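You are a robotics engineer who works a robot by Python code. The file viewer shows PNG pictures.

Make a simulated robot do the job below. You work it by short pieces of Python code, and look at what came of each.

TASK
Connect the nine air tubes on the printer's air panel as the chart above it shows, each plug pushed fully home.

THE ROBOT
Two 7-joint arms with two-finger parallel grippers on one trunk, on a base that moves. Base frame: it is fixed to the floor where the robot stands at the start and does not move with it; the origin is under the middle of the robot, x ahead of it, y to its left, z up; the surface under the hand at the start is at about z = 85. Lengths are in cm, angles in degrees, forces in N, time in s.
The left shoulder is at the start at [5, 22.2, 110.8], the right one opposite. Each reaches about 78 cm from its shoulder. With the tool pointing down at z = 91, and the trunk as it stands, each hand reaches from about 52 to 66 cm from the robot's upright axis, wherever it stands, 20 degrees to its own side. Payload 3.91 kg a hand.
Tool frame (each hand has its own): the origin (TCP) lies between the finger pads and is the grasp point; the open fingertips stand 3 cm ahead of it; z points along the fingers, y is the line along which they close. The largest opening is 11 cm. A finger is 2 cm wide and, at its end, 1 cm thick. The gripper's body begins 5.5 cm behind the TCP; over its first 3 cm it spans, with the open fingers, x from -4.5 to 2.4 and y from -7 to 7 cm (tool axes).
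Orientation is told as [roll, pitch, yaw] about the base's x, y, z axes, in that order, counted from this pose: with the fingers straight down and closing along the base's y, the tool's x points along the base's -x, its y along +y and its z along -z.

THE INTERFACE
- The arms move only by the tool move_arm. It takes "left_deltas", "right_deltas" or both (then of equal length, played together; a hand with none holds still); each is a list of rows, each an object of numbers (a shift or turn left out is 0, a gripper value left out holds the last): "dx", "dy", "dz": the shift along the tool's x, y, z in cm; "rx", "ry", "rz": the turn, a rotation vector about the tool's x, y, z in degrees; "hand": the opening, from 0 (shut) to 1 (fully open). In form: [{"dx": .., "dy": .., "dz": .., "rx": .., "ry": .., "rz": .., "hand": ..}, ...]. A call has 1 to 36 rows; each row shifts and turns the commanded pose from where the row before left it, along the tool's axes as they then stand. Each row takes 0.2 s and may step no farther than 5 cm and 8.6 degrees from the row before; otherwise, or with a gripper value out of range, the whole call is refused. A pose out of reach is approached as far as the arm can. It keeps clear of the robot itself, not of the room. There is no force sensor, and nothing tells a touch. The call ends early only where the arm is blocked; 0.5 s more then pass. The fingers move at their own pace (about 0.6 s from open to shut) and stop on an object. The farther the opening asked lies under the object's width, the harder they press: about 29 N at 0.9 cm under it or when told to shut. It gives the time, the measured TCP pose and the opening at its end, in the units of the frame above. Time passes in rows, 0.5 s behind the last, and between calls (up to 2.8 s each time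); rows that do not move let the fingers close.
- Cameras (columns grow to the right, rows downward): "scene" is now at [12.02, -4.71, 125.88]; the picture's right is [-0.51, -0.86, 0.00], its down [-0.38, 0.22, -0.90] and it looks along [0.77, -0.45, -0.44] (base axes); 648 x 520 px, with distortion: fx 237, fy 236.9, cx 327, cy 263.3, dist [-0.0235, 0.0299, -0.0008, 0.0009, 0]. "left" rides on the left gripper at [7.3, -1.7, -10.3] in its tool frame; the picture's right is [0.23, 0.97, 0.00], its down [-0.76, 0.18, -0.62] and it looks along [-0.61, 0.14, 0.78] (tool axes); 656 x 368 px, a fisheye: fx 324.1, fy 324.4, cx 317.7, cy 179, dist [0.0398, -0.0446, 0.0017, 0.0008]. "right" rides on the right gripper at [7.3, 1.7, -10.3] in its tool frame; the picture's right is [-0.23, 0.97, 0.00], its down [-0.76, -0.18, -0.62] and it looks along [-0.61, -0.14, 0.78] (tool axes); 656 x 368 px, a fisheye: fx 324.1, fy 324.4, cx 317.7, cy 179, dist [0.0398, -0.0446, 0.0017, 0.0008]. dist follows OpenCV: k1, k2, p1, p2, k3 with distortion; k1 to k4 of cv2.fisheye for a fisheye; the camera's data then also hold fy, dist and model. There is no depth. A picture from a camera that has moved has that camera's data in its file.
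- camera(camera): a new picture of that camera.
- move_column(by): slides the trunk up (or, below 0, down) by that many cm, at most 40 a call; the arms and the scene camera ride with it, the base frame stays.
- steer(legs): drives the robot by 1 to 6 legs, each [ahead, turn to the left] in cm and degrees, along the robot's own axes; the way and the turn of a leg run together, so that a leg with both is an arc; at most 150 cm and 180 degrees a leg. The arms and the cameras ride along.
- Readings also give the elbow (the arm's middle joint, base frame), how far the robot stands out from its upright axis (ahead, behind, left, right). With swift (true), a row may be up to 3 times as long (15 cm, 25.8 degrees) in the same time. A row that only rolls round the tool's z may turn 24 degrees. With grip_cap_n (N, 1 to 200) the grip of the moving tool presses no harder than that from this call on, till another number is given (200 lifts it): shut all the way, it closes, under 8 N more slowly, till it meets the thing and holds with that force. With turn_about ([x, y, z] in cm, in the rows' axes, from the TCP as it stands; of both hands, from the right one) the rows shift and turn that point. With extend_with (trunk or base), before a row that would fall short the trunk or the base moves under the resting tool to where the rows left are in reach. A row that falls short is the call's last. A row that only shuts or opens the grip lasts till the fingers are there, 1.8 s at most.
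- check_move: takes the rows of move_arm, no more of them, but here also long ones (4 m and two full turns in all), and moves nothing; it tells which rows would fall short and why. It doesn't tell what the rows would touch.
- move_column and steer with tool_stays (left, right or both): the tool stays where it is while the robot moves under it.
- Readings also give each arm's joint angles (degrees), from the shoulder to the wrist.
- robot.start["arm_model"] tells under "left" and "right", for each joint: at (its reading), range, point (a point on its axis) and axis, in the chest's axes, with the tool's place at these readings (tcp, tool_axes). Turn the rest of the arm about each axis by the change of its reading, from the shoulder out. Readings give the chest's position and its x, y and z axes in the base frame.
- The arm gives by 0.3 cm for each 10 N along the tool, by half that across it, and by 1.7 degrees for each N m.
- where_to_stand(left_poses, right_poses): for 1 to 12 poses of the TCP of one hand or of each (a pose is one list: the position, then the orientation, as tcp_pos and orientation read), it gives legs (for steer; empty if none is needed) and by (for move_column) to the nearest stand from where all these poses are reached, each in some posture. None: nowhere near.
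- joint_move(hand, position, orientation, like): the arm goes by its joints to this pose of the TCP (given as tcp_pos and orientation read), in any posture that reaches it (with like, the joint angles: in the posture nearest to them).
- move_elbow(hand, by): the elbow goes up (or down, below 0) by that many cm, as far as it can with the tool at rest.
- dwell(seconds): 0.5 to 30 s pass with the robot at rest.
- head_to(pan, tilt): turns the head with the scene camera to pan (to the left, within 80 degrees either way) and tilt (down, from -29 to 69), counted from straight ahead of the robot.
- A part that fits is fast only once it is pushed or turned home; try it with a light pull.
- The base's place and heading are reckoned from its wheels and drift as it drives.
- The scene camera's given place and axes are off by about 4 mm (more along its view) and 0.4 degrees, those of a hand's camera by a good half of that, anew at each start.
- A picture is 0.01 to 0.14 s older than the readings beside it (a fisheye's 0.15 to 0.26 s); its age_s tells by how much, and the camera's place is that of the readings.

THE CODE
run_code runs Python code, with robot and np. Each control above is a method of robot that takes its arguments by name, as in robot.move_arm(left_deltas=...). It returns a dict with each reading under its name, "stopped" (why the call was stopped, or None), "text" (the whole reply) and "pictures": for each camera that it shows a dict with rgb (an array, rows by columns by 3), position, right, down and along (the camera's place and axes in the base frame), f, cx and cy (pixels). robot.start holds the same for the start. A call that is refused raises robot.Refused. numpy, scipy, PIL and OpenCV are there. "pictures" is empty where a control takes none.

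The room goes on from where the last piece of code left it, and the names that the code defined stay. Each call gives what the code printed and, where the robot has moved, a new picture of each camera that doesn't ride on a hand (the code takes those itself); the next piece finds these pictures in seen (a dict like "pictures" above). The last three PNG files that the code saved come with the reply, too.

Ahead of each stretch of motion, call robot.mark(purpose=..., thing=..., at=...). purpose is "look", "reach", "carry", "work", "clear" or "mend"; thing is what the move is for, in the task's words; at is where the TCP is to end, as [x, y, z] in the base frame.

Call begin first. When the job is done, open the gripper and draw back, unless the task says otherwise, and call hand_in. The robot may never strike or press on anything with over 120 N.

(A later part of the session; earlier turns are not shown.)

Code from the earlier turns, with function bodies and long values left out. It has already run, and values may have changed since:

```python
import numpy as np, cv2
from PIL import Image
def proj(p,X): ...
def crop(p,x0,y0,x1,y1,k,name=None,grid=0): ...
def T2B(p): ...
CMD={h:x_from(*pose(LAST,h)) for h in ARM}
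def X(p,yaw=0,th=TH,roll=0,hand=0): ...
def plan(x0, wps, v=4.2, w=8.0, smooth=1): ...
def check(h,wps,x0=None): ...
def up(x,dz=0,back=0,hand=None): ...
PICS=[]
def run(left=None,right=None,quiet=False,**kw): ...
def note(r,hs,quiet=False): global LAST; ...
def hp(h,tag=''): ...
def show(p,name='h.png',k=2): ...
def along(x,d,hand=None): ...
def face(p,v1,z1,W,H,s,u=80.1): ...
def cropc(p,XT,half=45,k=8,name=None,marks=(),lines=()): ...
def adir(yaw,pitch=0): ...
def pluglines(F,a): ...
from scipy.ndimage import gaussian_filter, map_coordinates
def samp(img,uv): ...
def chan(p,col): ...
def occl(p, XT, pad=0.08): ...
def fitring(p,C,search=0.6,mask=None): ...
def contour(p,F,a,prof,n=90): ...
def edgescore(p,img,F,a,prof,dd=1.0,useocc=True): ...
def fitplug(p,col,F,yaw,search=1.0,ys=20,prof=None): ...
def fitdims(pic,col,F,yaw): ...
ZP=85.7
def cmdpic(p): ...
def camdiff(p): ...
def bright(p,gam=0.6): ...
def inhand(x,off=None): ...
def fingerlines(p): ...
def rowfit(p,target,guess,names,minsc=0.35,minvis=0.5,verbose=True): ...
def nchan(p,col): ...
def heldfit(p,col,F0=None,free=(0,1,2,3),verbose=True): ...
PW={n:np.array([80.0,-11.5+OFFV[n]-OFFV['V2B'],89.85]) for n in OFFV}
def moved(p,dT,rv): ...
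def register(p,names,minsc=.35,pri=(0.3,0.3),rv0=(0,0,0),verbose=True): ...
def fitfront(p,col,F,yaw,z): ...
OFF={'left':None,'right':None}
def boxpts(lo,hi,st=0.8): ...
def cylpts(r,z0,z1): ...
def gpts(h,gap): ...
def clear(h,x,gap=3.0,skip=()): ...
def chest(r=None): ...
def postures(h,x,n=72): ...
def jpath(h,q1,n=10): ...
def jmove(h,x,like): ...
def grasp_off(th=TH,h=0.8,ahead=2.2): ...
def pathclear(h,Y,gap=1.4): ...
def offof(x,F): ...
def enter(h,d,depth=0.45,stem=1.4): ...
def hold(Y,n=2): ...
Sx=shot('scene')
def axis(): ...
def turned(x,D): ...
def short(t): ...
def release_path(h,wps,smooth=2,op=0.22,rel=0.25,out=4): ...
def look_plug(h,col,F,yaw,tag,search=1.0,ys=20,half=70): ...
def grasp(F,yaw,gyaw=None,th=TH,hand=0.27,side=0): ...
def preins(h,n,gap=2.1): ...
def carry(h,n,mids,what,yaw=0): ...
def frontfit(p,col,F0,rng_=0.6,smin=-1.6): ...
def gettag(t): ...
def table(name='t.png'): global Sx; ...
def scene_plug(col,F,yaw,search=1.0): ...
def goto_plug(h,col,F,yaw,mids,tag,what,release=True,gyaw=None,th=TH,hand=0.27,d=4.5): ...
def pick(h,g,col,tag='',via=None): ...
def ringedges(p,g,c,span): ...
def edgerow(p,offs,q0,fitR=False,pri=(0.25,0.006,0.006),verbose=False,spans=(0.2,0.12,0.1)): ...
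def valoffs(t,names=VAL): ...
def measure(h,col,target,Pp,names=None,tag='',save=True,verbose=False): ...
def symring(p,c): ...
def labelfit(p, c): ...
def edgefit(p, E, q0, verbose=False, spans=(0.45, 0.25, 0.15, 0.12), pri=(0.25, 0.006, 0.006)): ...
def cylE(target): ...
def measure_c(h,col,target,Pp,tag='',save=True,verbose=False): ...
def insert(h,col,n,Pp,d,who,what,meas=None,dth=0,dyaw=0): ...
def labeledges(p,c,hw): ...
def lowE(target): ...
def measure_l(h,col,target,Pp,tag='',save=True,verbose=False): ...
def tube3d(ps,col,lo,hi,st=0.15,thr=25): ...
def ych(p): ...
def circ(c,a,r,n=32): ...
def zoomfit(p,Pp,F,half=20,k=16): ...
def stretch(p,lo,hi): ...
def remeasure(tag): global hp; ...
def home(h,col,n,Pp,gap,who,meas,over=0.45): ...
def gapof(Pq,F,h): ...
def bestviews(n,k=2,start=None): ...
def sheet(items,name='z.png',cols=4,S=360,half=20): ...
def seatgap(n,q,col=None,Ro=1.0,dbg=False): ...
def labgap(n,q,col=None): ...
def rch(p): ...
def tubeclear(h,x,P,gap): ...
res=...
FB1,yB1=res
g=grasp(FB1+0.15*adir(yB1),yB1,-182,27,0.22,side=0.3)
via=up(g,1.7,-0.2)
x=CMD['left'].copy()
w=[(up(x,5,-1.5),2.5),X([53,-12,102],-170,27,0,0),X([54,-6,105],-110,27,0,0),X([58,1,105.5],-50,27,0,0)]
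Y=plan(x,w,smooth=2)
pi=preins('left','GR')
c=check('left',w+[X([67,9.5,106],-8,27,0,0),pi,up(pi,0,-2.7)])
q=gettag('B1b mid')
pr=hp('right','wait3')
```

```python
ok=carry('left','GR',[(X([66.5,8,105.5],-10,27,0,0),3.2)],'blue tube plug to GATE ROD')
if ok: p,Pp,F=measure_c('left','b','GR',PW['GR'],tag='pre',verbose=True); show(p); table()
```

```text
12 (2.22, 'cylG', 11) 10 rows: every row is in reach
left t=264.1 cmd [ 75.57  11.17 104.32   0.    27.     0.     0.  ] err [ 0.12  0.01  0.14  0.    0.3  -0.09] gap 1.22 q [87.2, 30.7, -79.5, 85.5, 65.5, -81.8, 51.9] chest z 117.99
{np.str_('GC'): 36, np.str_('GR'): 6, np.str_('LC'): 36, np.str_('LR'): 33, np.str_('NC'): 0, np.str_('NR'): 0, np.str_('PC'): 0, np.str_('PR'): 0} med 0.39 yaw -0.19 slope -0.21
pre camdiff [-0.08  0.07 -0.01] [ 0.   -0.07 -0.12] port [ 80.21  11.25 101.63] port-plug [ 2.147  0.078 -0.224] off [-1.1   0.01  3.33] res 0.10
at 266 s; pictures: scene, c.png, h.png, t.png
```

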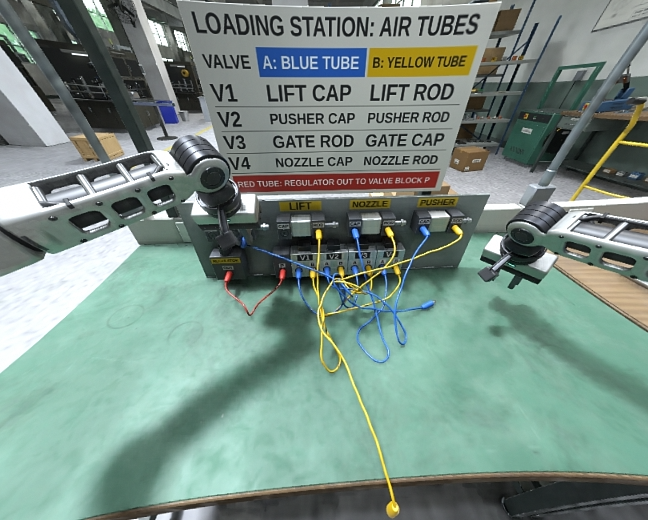

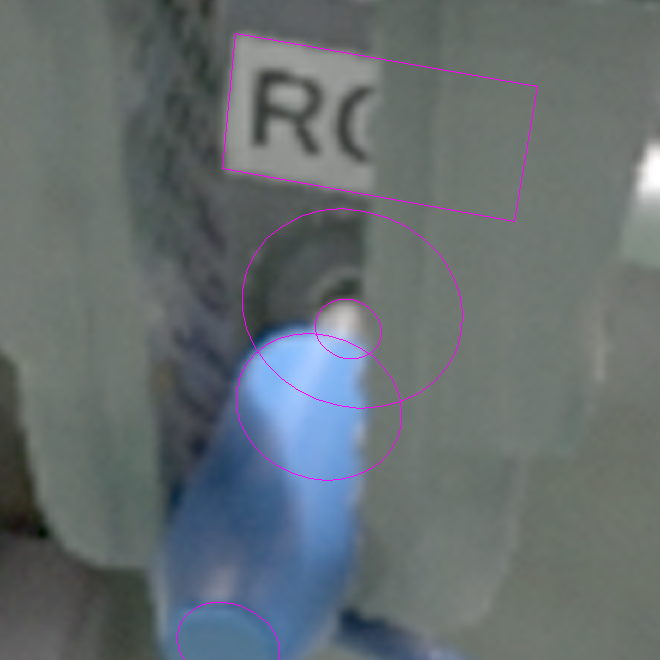

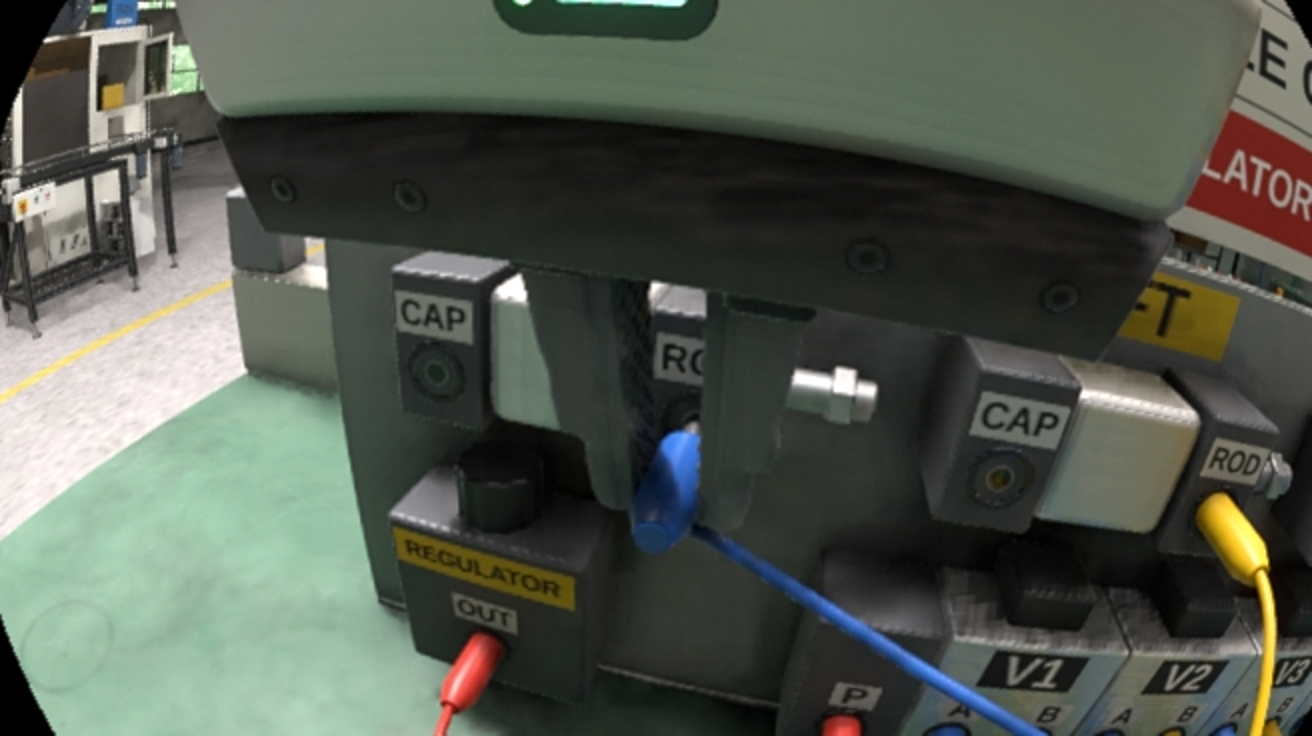

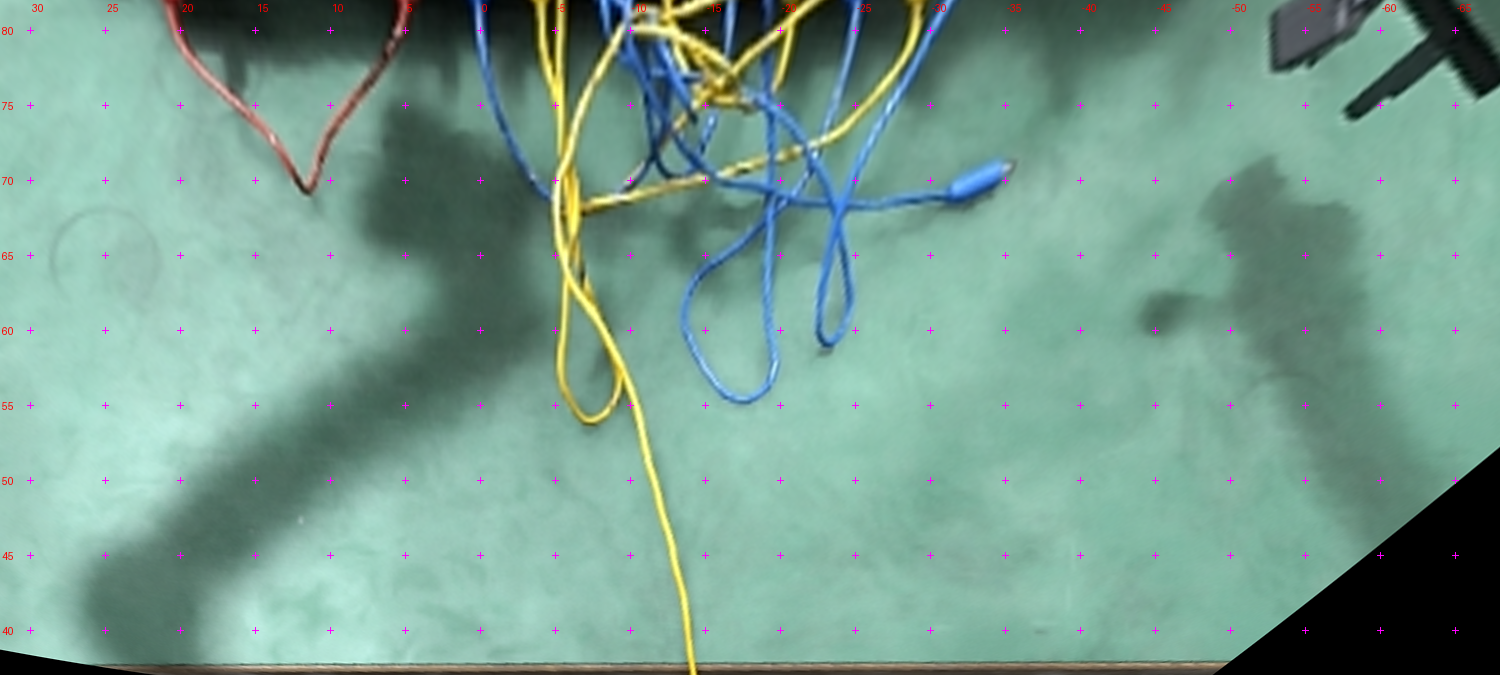

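```python
crop(Sx,270,215,470,385,7,name='c.png'); zoomfit(p,Pp,F)
```

```text
at 266 s; pictures: c.png, z.png
```

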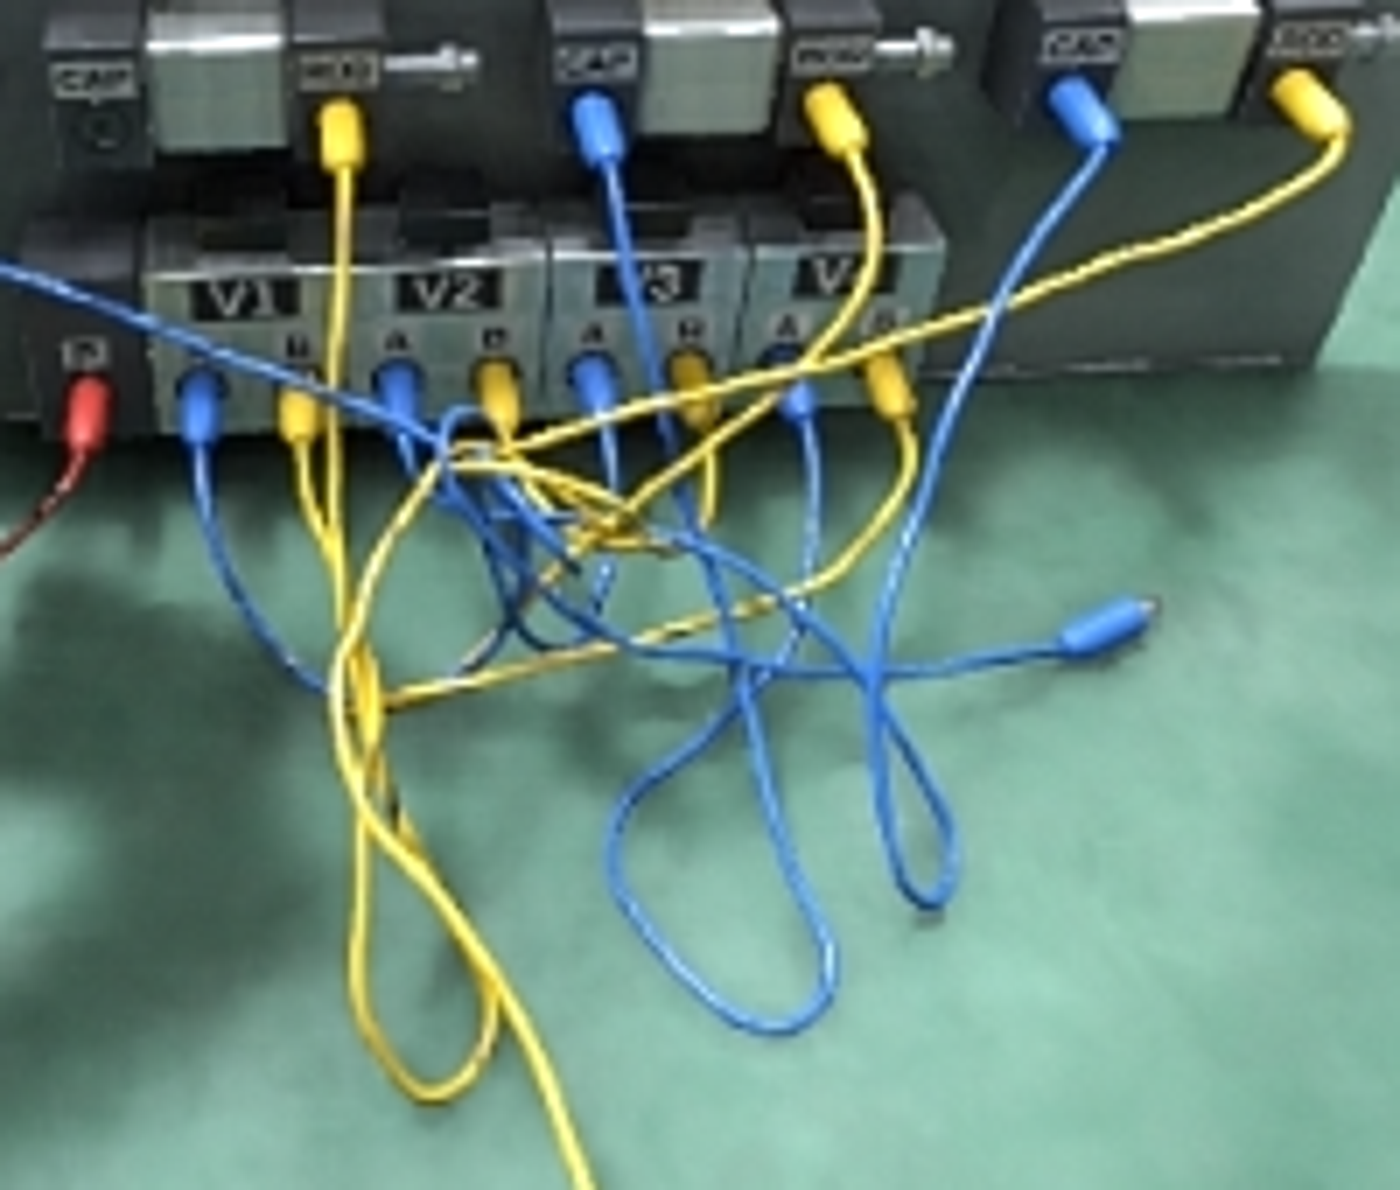

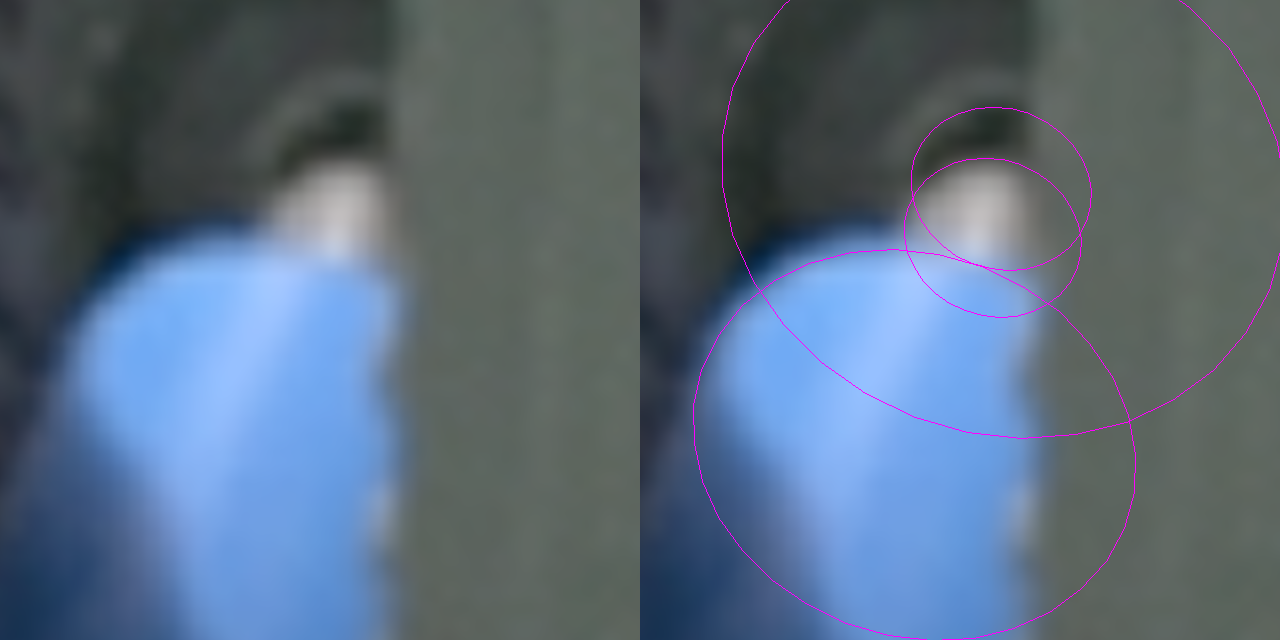

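```python
ok,Pq,F=insert('left','b','GR',Pp,(Pp-F)+[0,0,0.03],'B1','push blue plug into GATE ROD',meas=measure_c); table()
print(ok); show(PICS[-1])
for n in ('LR','OUT'):
    for q in PICS[-3:]: print(n,q['tag'],np.round(labgap(n,q),2))
```

```text
left t=267.0 cmd [ 76.91  11.24 104.12   0.    27.     0.     0.  ] err [-0.06  0.08  0.18  0.24 -0.1   0.18] gap 1.21 q [87.1, 29.0, -79.4, 81.6, 65.6, -81.1, 49.8] chest z 117.98
enter camdiff [-0.15 -0.07  0.23] [-0.03  0.15  0.26] port [ 80.43  11.25 101.6 ] port-plug [ 1.011 -0.002 -0.057] off [-1.11  0.    3.34] res 0.10
left t=268.1 cmd [ 78.38  11.24 104.12   0.    27.     0.     0.  ] err [-0.6   0.03  0.33  0.24 -0.7   0.18] gap 1.21 q [87.2, 27.0, -79.3, 77.2, 66.2, -80.9, 47.4] chest z 117.98
left t=268.9 cmd [ 77.3   11.24 104.12   0.    27.     0.     0.  ] err [0.16 0.05 0.15 0.35 0.9  0.  ] gap 1.21 q [86.8, 28.5, -79.1, 80.5, 64.6, -80.3, 49.3] chest z 118.03
pull camdiff [ 0.15 -0.1  -0.15] [-0.04 -0.61  0.1 ] port [ 79.91  11.28 101.61] port-plug [ 0.137  0.022 -0.049] off [-1.09  0.02  3.32] res 0.16
push err -0.60 pull err 0.16 gap 0.05 HOME
True
LR GR pre [ 0.02  0.05 -0.09 -0.97 -0.55 12.   12.   28.  ]
LR GR enter [ 0.03  0.08 -0.13 -1.04 -0.58 12.   12.   28.  ]
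LR GR pull [ 0.01  0.05 -0.1  -1.11 -0.6  12.   12.   28.  ]
OUT GR pre [ 0.05  0.11  0.04  0.56 -1.3  12.   12.   28.  ]
OUT GR enter [ 0.04  0.09  0.04  0.6  -1.4  12.   12.   28.  ]
OUT GR pull [ 0.05  0.11  0.04  0.63 -1.46 12.   12.   28.  ]
at 269 s; pictures: scene, c.png, t.png, h.png
```

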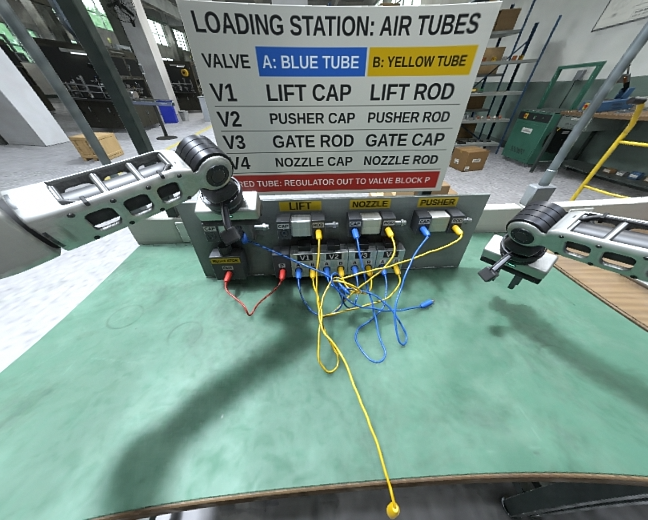

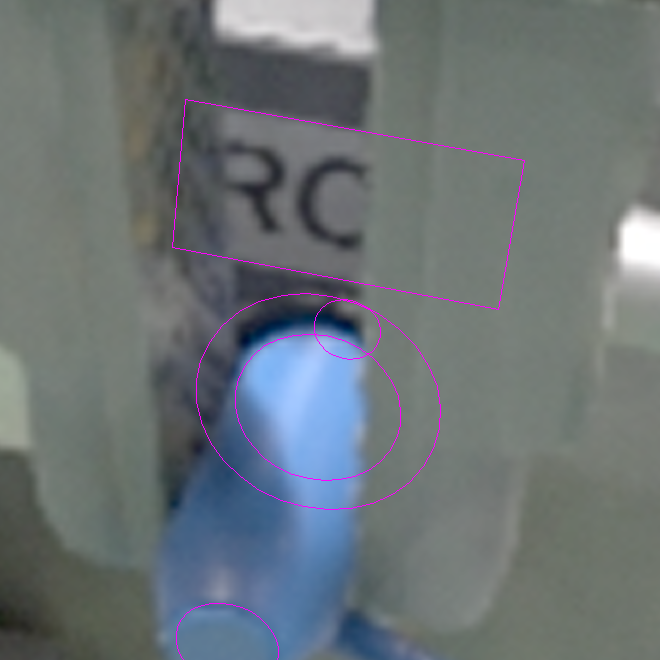

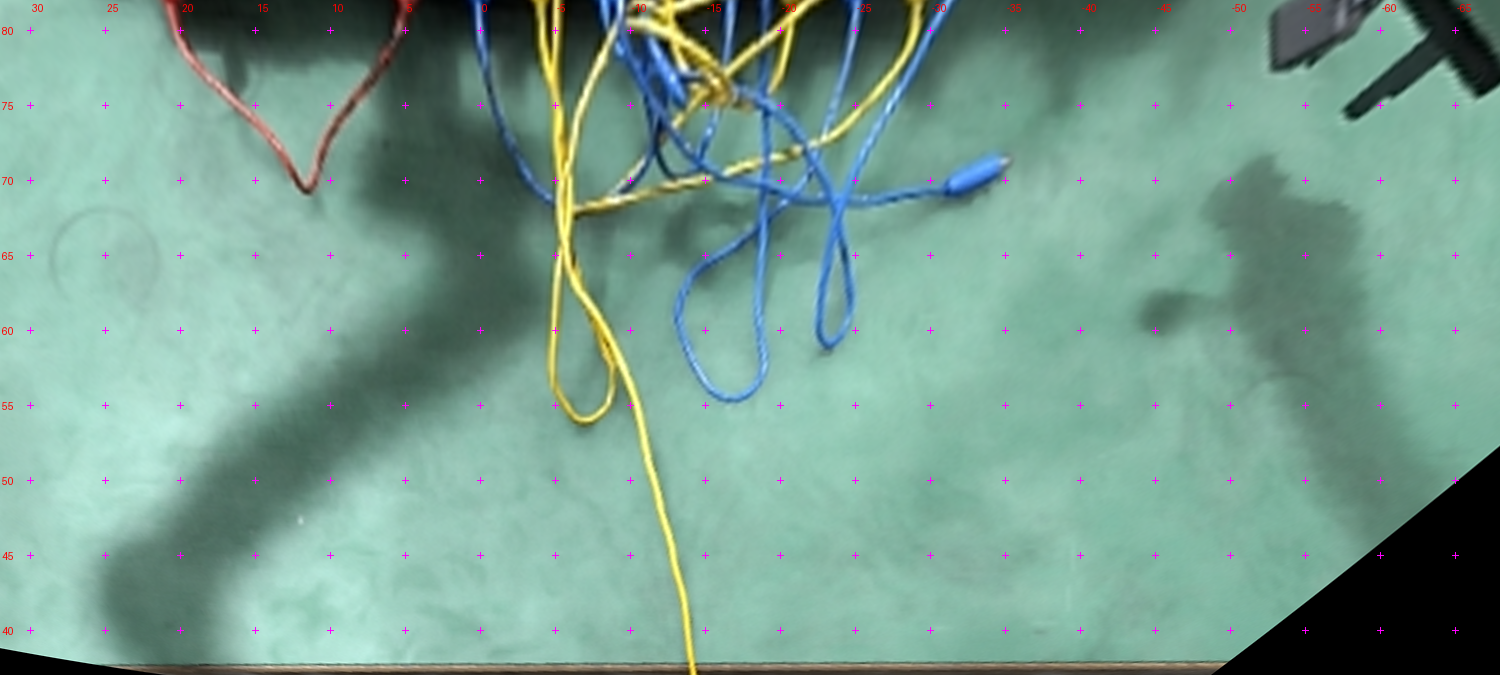

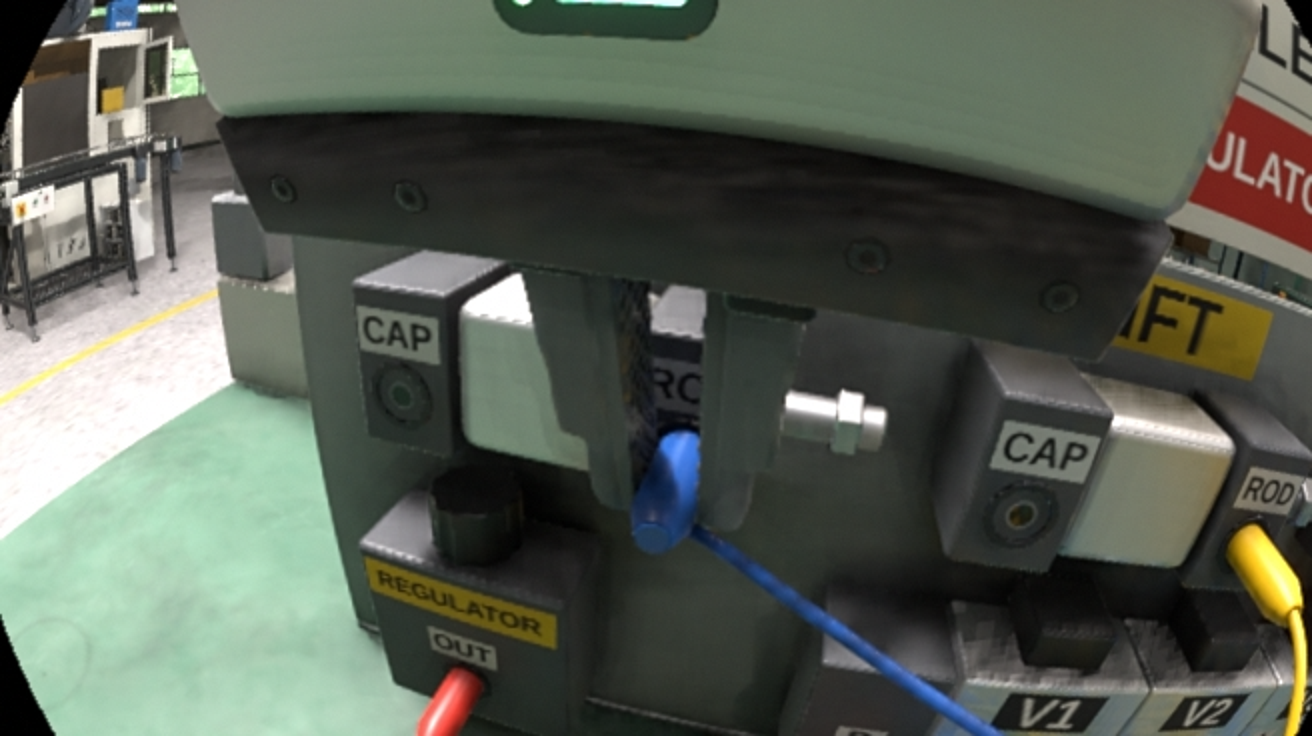

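```python
x=CMD['left'].copy(); x[0]+=1.0
run(left=hold(plan(CMD['left'],[(x,0.6)],smooth=0),2))
p,Pq,F=measure_c('left','b','GR',np.array([80.7,11.25,101.6]),tag='repush',verbose=True); print('gap',gapof(Pq,F,'left'))
a_=np.array([1.,0,0]); im=Image.new('RGB',(1440,720))
for j,t in enumerate(('GR pull','GR repush')):
    q=gettag(t); im.paste(cropc(bright(cmdpic(q)),inhand(q['cmd'],OFF['left'])+[0,0,0.9],half=30,k=12),(720*j,0))
im.save('z.png')
```

```text
left t=269.8 cmd [ 78.3   11.24 104.12   0.    27.     0.     0.  ] err [-0.71 -0.09  0.21  0.15 -0.5   0.  ] gap 1.21 q [87.0, 27.2, -78.9, 77.6, 65.9, -80.9, 47.4] chest z 117.96
{np.str_('GC'): 36, np.str_('GR'): 4, np.str_('LC'): 36, np.str_('LR'): 35, np.str_('NC'): 0, np.str_('NR'): 0, np.str_('PC'): 0, np.str_('PR'): 0} med 0.40 yaw -0.17 slope -0.27
repush camdiff [-0.58 -0.01  0.21] [0.02 0.62 0.12] port [ 80.89  11.27 101.59] port-plug [ 0.137 -0.01  -0.062] off [-1.07  0.04  3.32] res 0.02
gap 0.03
at 270 s; pictures: scene, c.png, z.png
```

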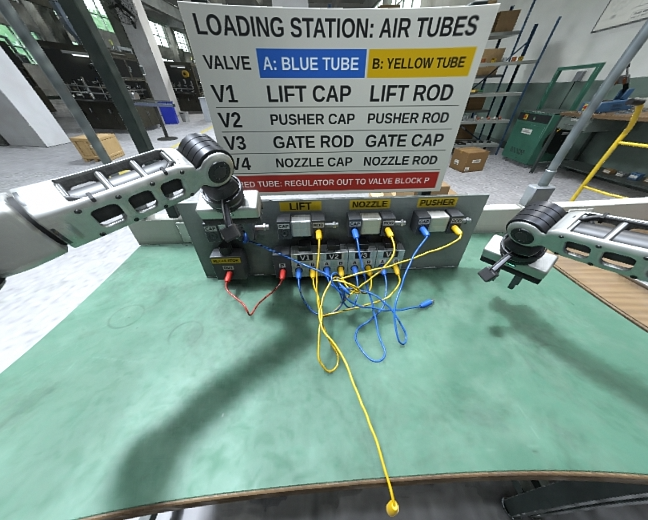

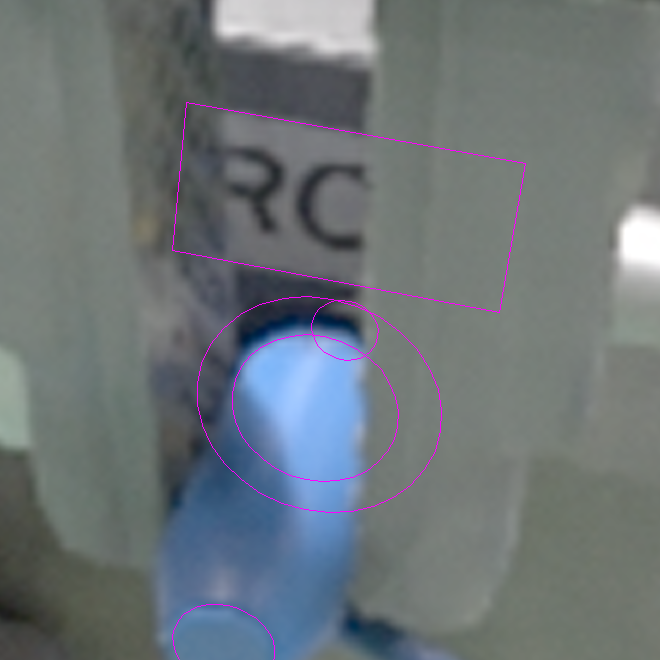

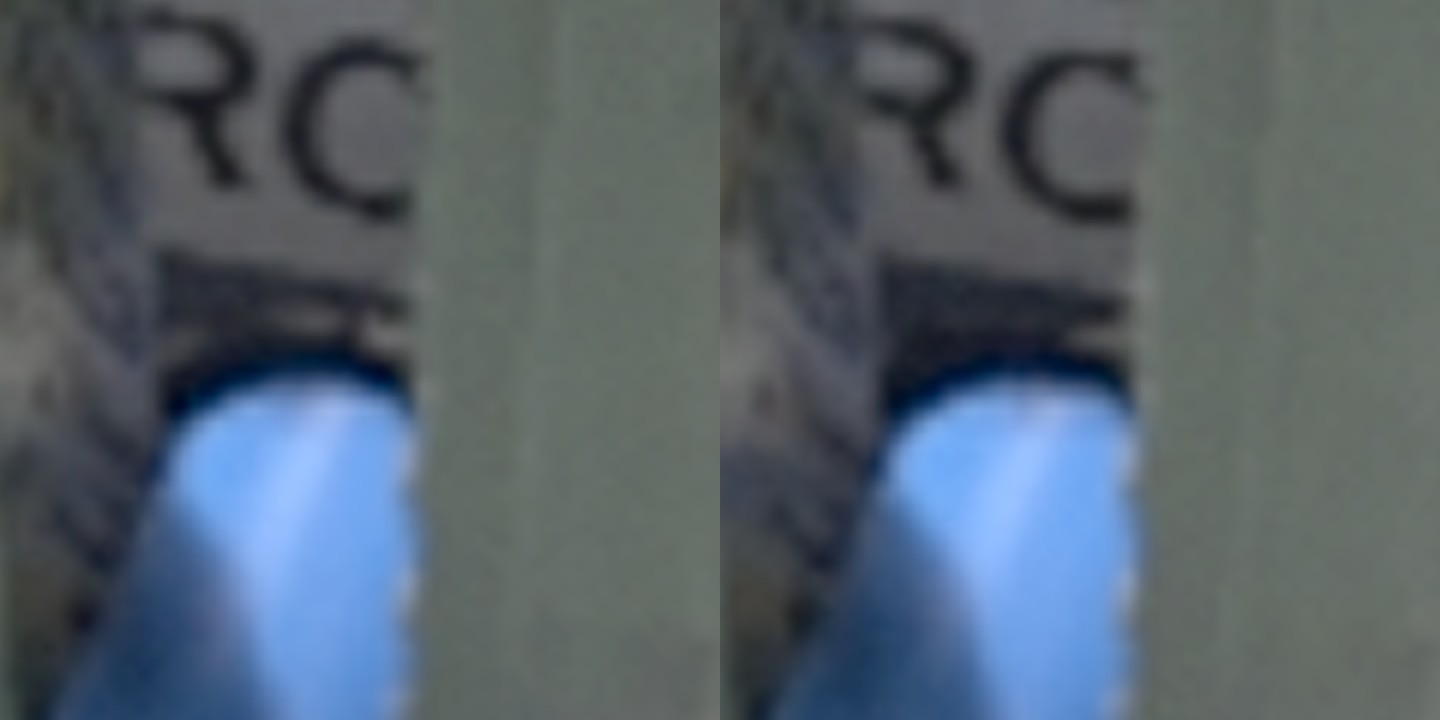

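```python
table(); crop(Sx,300,330,460,520,6,name='c.png',grid=20)
x0=along(CMD['left'],-4)
for pos in ([50,22],[50,10],[56,28]):
    o=[]
    for gy in (60,75,90,105,120,-200,-215,-230,-245):
        g=grasp(np.array([pos[0],pos[1],ZP]),gy,None,27,0.27)
        w=[x0,X([58,pos[1],104],gy/2,27,0,.27),along(g,-6),g]; c=check('left',w); o.append((gy,'every row' in c))
    print(pos,o)
for u,v in ((42,-13),(40,-13.5),(45,-12)):
  for th in (0,-15,15):
    o=[]
    for gy in (0,-90,-180):
        w=[x0,X([55,0,106],gy/2,th,0,.27),X([u,v,97],gy,th,0,.2),X([u,v,88.2],gy,th,0,.2)]; c=check('left',w); o.append((gy,'every row' in c))
    print(u,v,th,o)
```

```text
[50, 22] [(60, True), (75, True), (90, True), (105, False), (120, False), (-200, True), (-215, True), (-230, True), (-245, True)]
[50, 10] [(60, True), (75, False), (90, False), (105, False), (120, False), (-200, True), (-215, True), (-230, True), (-245, True)]
[56, 28] [(60, True), (75, True), (90, True), (105, True), (120, True), (-200, True), (-215, False), (-230, False), (-245, False)]
42 -13 0 [(0, True), (-90, True), (-180, True)]
42 -13 -15 [(0, True), (-90, True), (-180, True)]
42 -13 15 [(0, True), (-90, True), (-180, True)]
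40 -13.5 0 [(0, True), (-90, True), (-180, True)]
40 -13.5 -15 [(0, True), (-90, True), (-180, True)]
40 -13.5 15 [(0, False), (-90, True), (-180, True)]
45 -12 0 [(0, True), (-90, True), (-180, True)]
45 -12 -15 [(0, True), (-90, True), (-180, True)]
45 -12 15 [(0, True), (-90, True), (-180, True)]
at 270 s; pictures: scene, t.png, c.png
```

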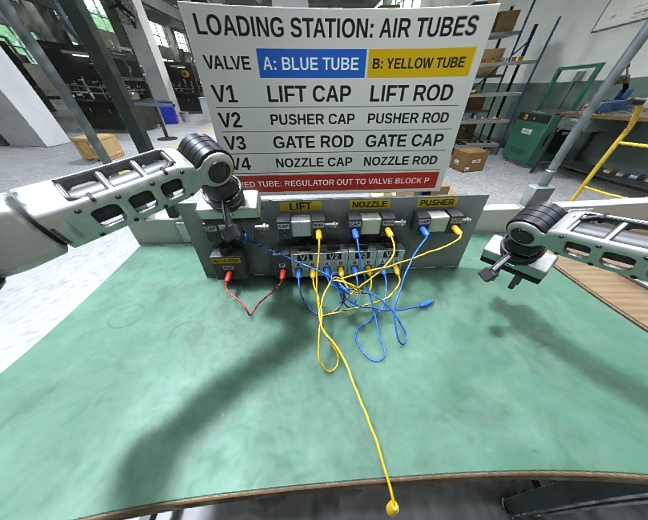

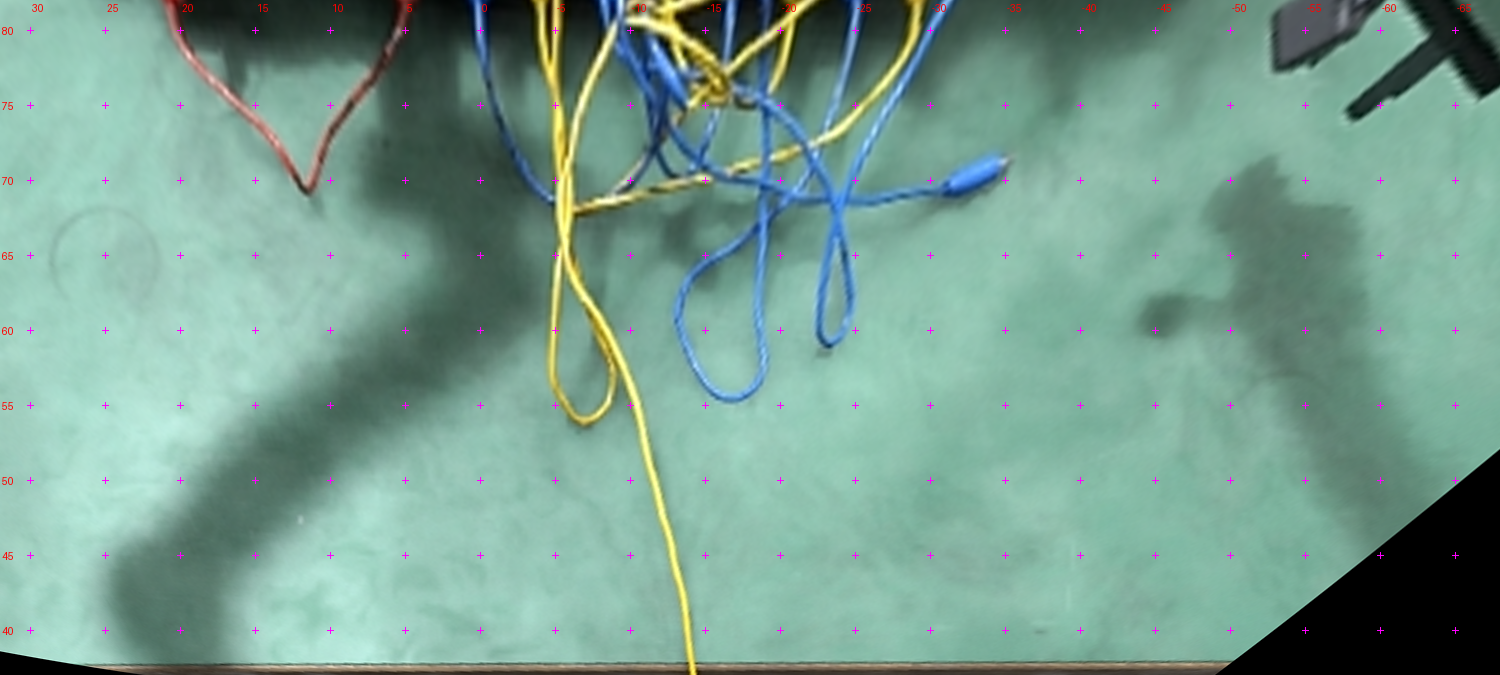

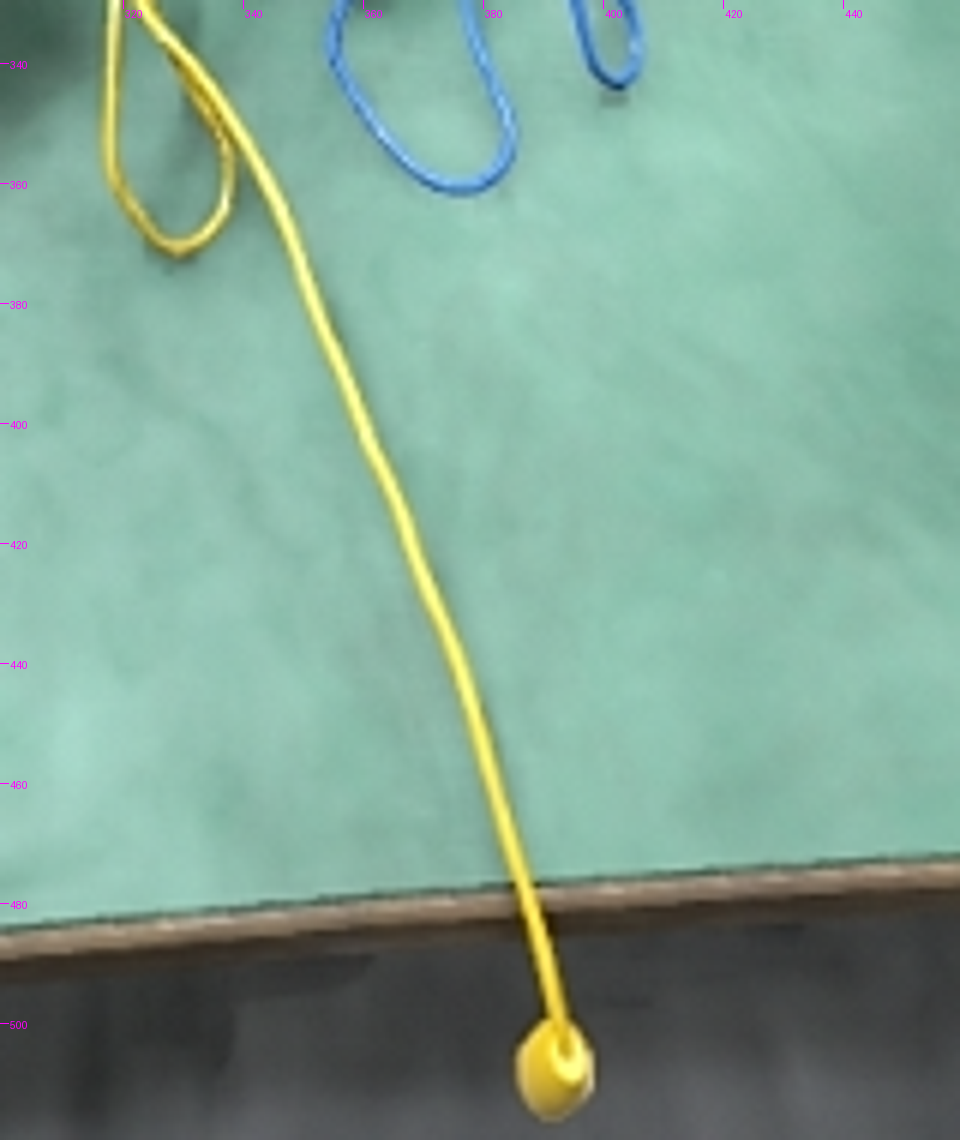

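```python
Y,w=release_path('left',[X([66,8,108.5],-15,27,0,.2),X([57,-2,104],-55,27,0,.16)],rel=-0.65)
c=check('left',w); pcl=pathclear('left',Y[5:],2.4); print(len(Y),pcl,short(c))
if 'every row' in c and pcl[0]>0.8:
    robot.mark(purpose='clear',thing='blue plug in GATE ROD',at=list(T2B(w[0][0][:3]))); run(left=Y[:2],quiet=True)
    robot.mark(purpose='mend',thing='yellow tube whose plug hangs over the table edge',at=list(T2B([41.5,-13.3,88.2])))
    run(left=hold(Y[2:],1)); q=hp('left','bunch'); show(q); table()
    Image.fromarray(q['rgb'][::-1,::-1][140:368,240:560]).resize((1600,1140),Image.BICUBIC).save('z.png')
```

```text
15 (2.5, 'GR', 0) 10 rows: every row is in reach
left t=273.6 cmd [ 57.    -2.   104.   -55.    27.     0.     0.16] err [ 0.01  0.08  0.17  0.05 -0.2   0.  ] gap 1.78 q [83.9, 31.9, -77.1, 119.3, 77.2, -77.5, 29.6] chest z 117.87
at 274 s; pictures: scene, h.png, t.png, z.png
```

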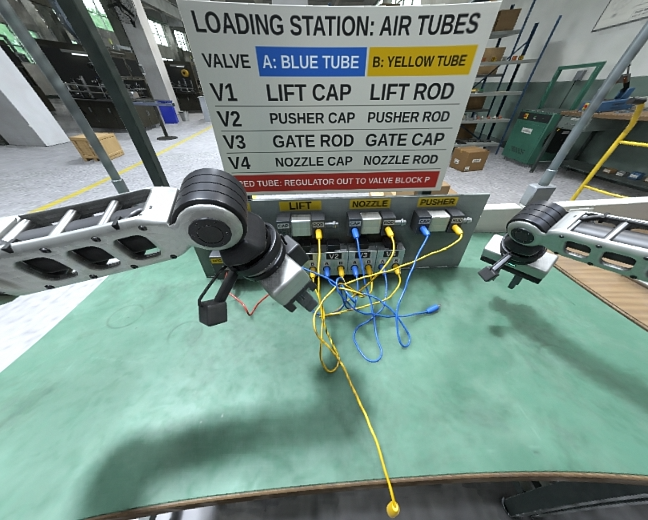

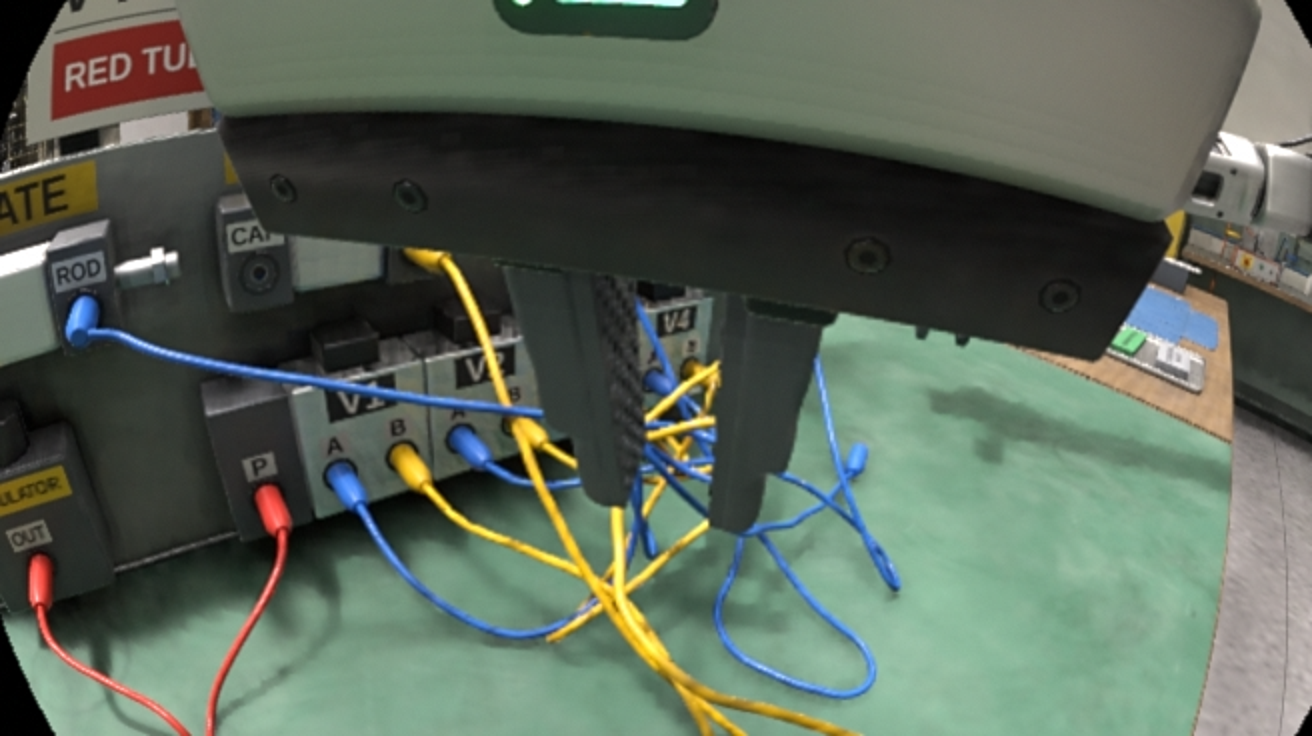

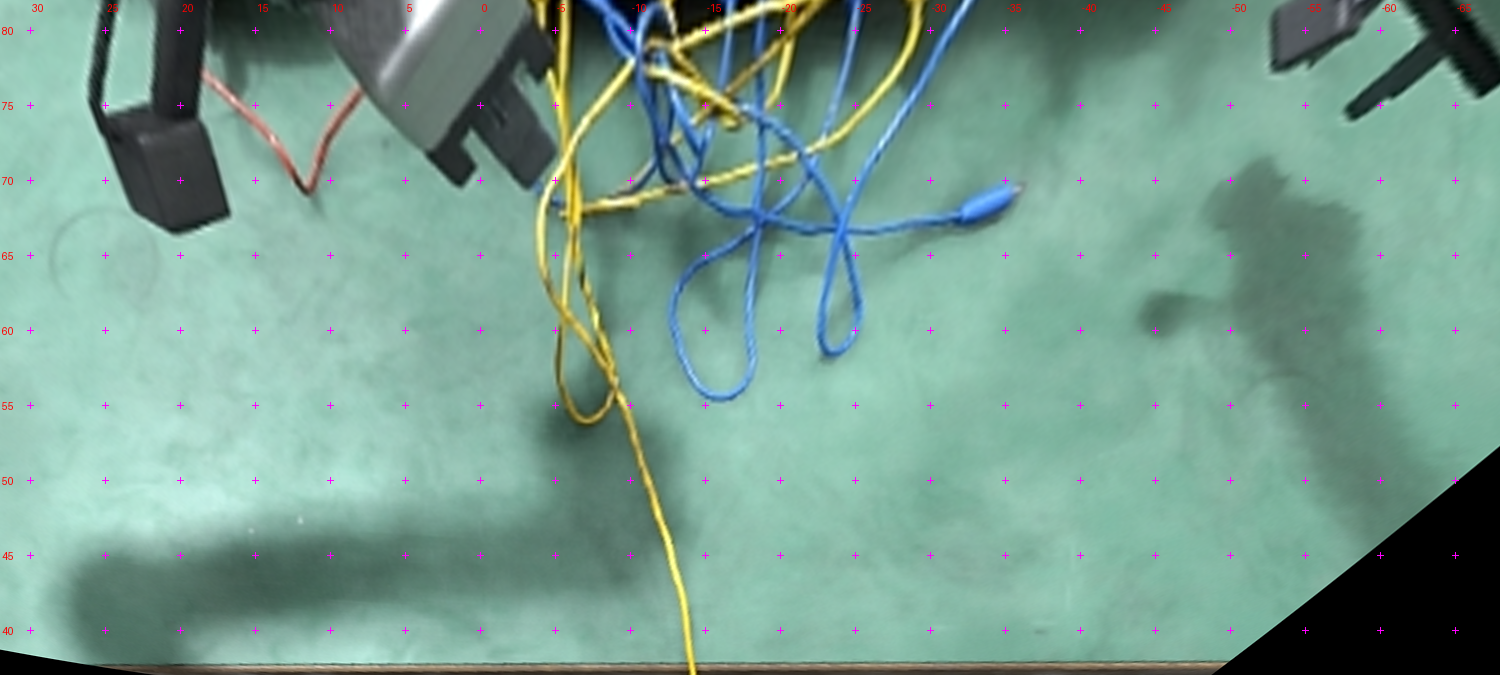

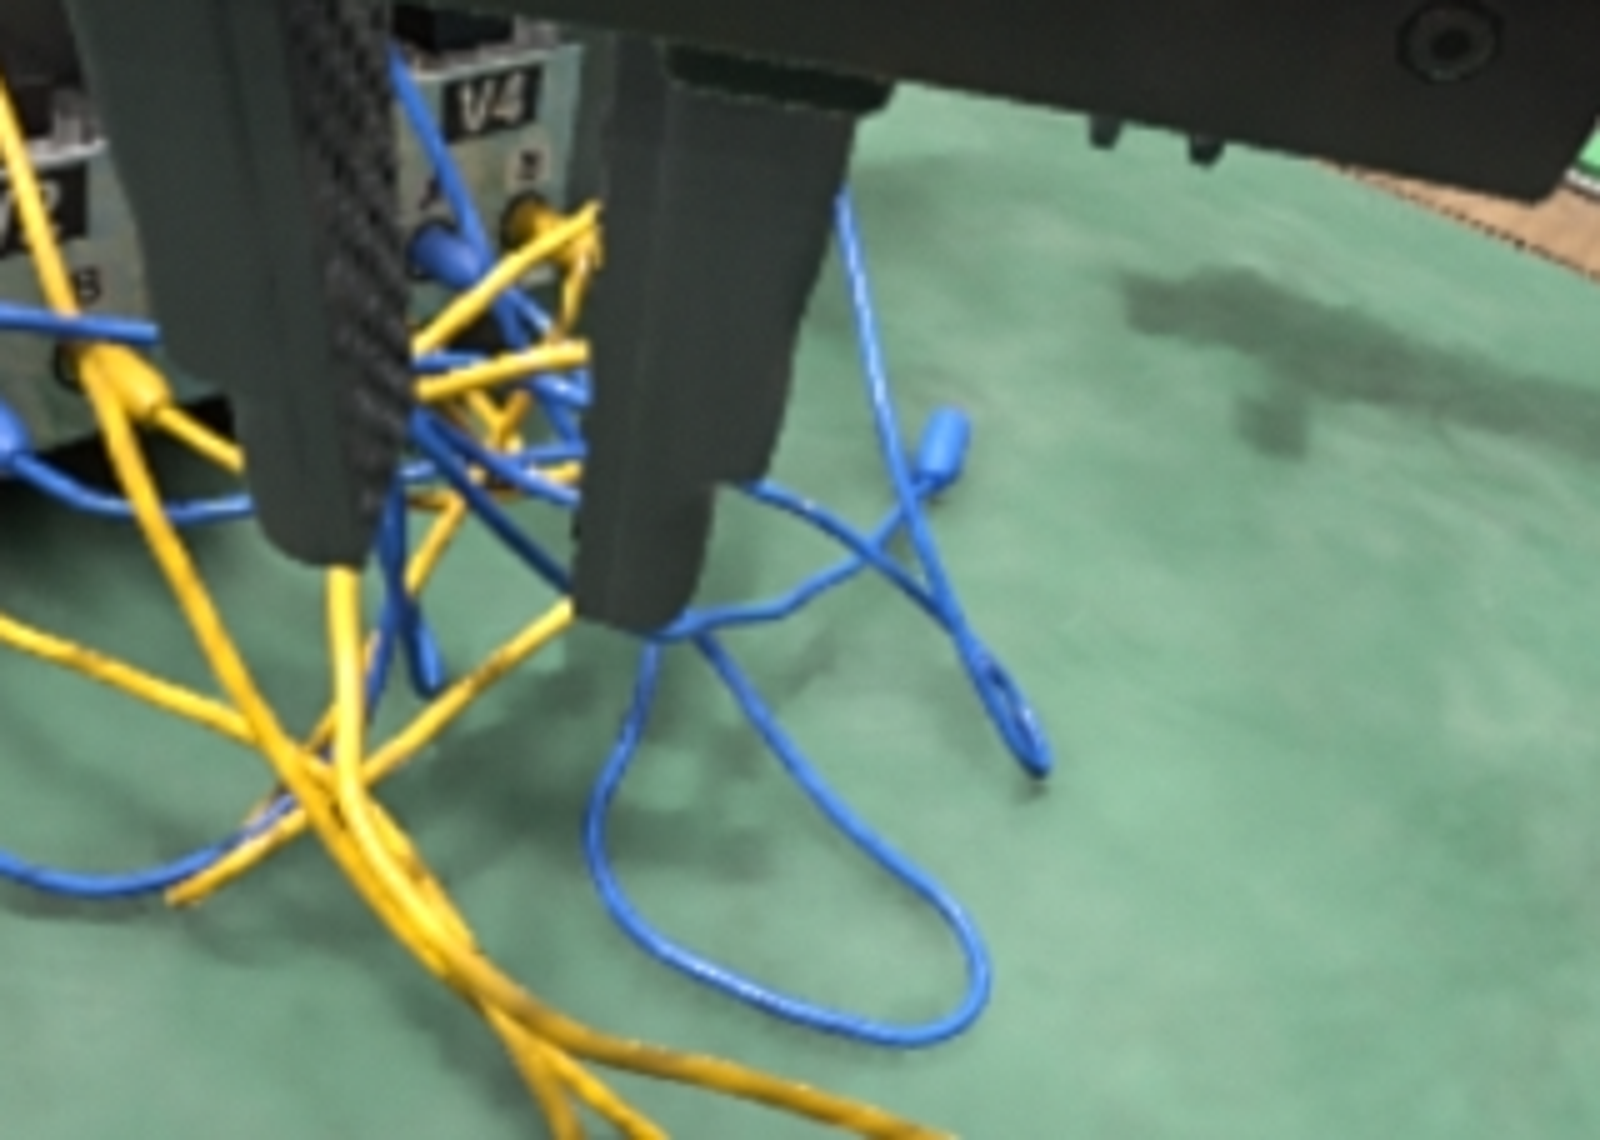

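```python
gp=X([41.6,-13.5,88.15],-172,15,0,0.16); pre=up(gp,4.5,1.0)
w=[X([50,-8,101],-115,20,0,.16),(up(gp,8,3),4.2),(pre,2.5)]
Y=plan(CMD['left'],w,smooth=2)
w2=[gp,up(gp,11),X([46,2,100],-195,15,0,0),X([52.5,15.5,98],-215,15,0,0),X([56,13,88.3],-215,15,0,0)]
c=check('left',w+w2); print(len(Y),short(c))
if 'every row' in c:
    run(left=hold(Y,2)); q=hp('left','Y1 pinch pre'); show(q); table()
    Sb=dict(Sx); Sb['position']=np.array(Sx['position'])+T2B([-0.4,0.1,0])
    st=0.1; g_=np.stack(np.meshgrid(np.arange(33,48,st),np.arange(-17,-9,st),np.arange(81,90,st),indexing='ij'),-1); G=g_.reshape(-1,3)
    sc=[samp(ych(p_),proj(p_,T2B(G))).reshape(g_.shape[:3]) for p_ in (Sb,cmdpic(q))]; sc=[np.clip(s/np.percentile(s,98),0,1.2) for s in sc]
    m=gaussian_filter(np.minimum(*sc),1)
    for i in range(0,g_.shape[0],10):
        j,k=np.unravel_index(m[i].argmax(),m[i].shape); print(g_[i,j,k].round(1),round(m[i,j,k],2))
```

```text
20 30 rows: every row is in reach
left t=277.9 cmd [  42.59  -13.36   92.65 -172.     15.      0.      0.16] err [-0.04 -0.09  0.01  0.2   0.2  -0.19] gap 1.78 q [75.7, -2.1, -91.9, 100.4, 90.2, -86.8, -71.9] chest z 118.21
[ 33.  -12.8  89.8] 0.02
[ 34.  -14.4  82.5] 0.12
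[ 35.  -14.6  83.1] 1.16
[ 36.  -14.5  84. ] 1.13
[ 37.  -14.2  85.1] 1.15
[ 38.  -13.8  86.2] 1.04
[ 39.  -13.5  87. ] 0.68
[ 40.  -13.2  87.9] 0.58
[ 41.  -13.   87.8] 0.33
[ 42.  -12.9  86.7] 0.0
[ 43. -17.  81.] 0.0
[ 44. -17.  81.] 0.0
[ 45. -17.  81.] 0.0
[ 46.  -11.2  89.9] 0.01
[ 47.  -10.7  87.8] 0.01
at 278 s; pictures: scene, h.png, t.png
```

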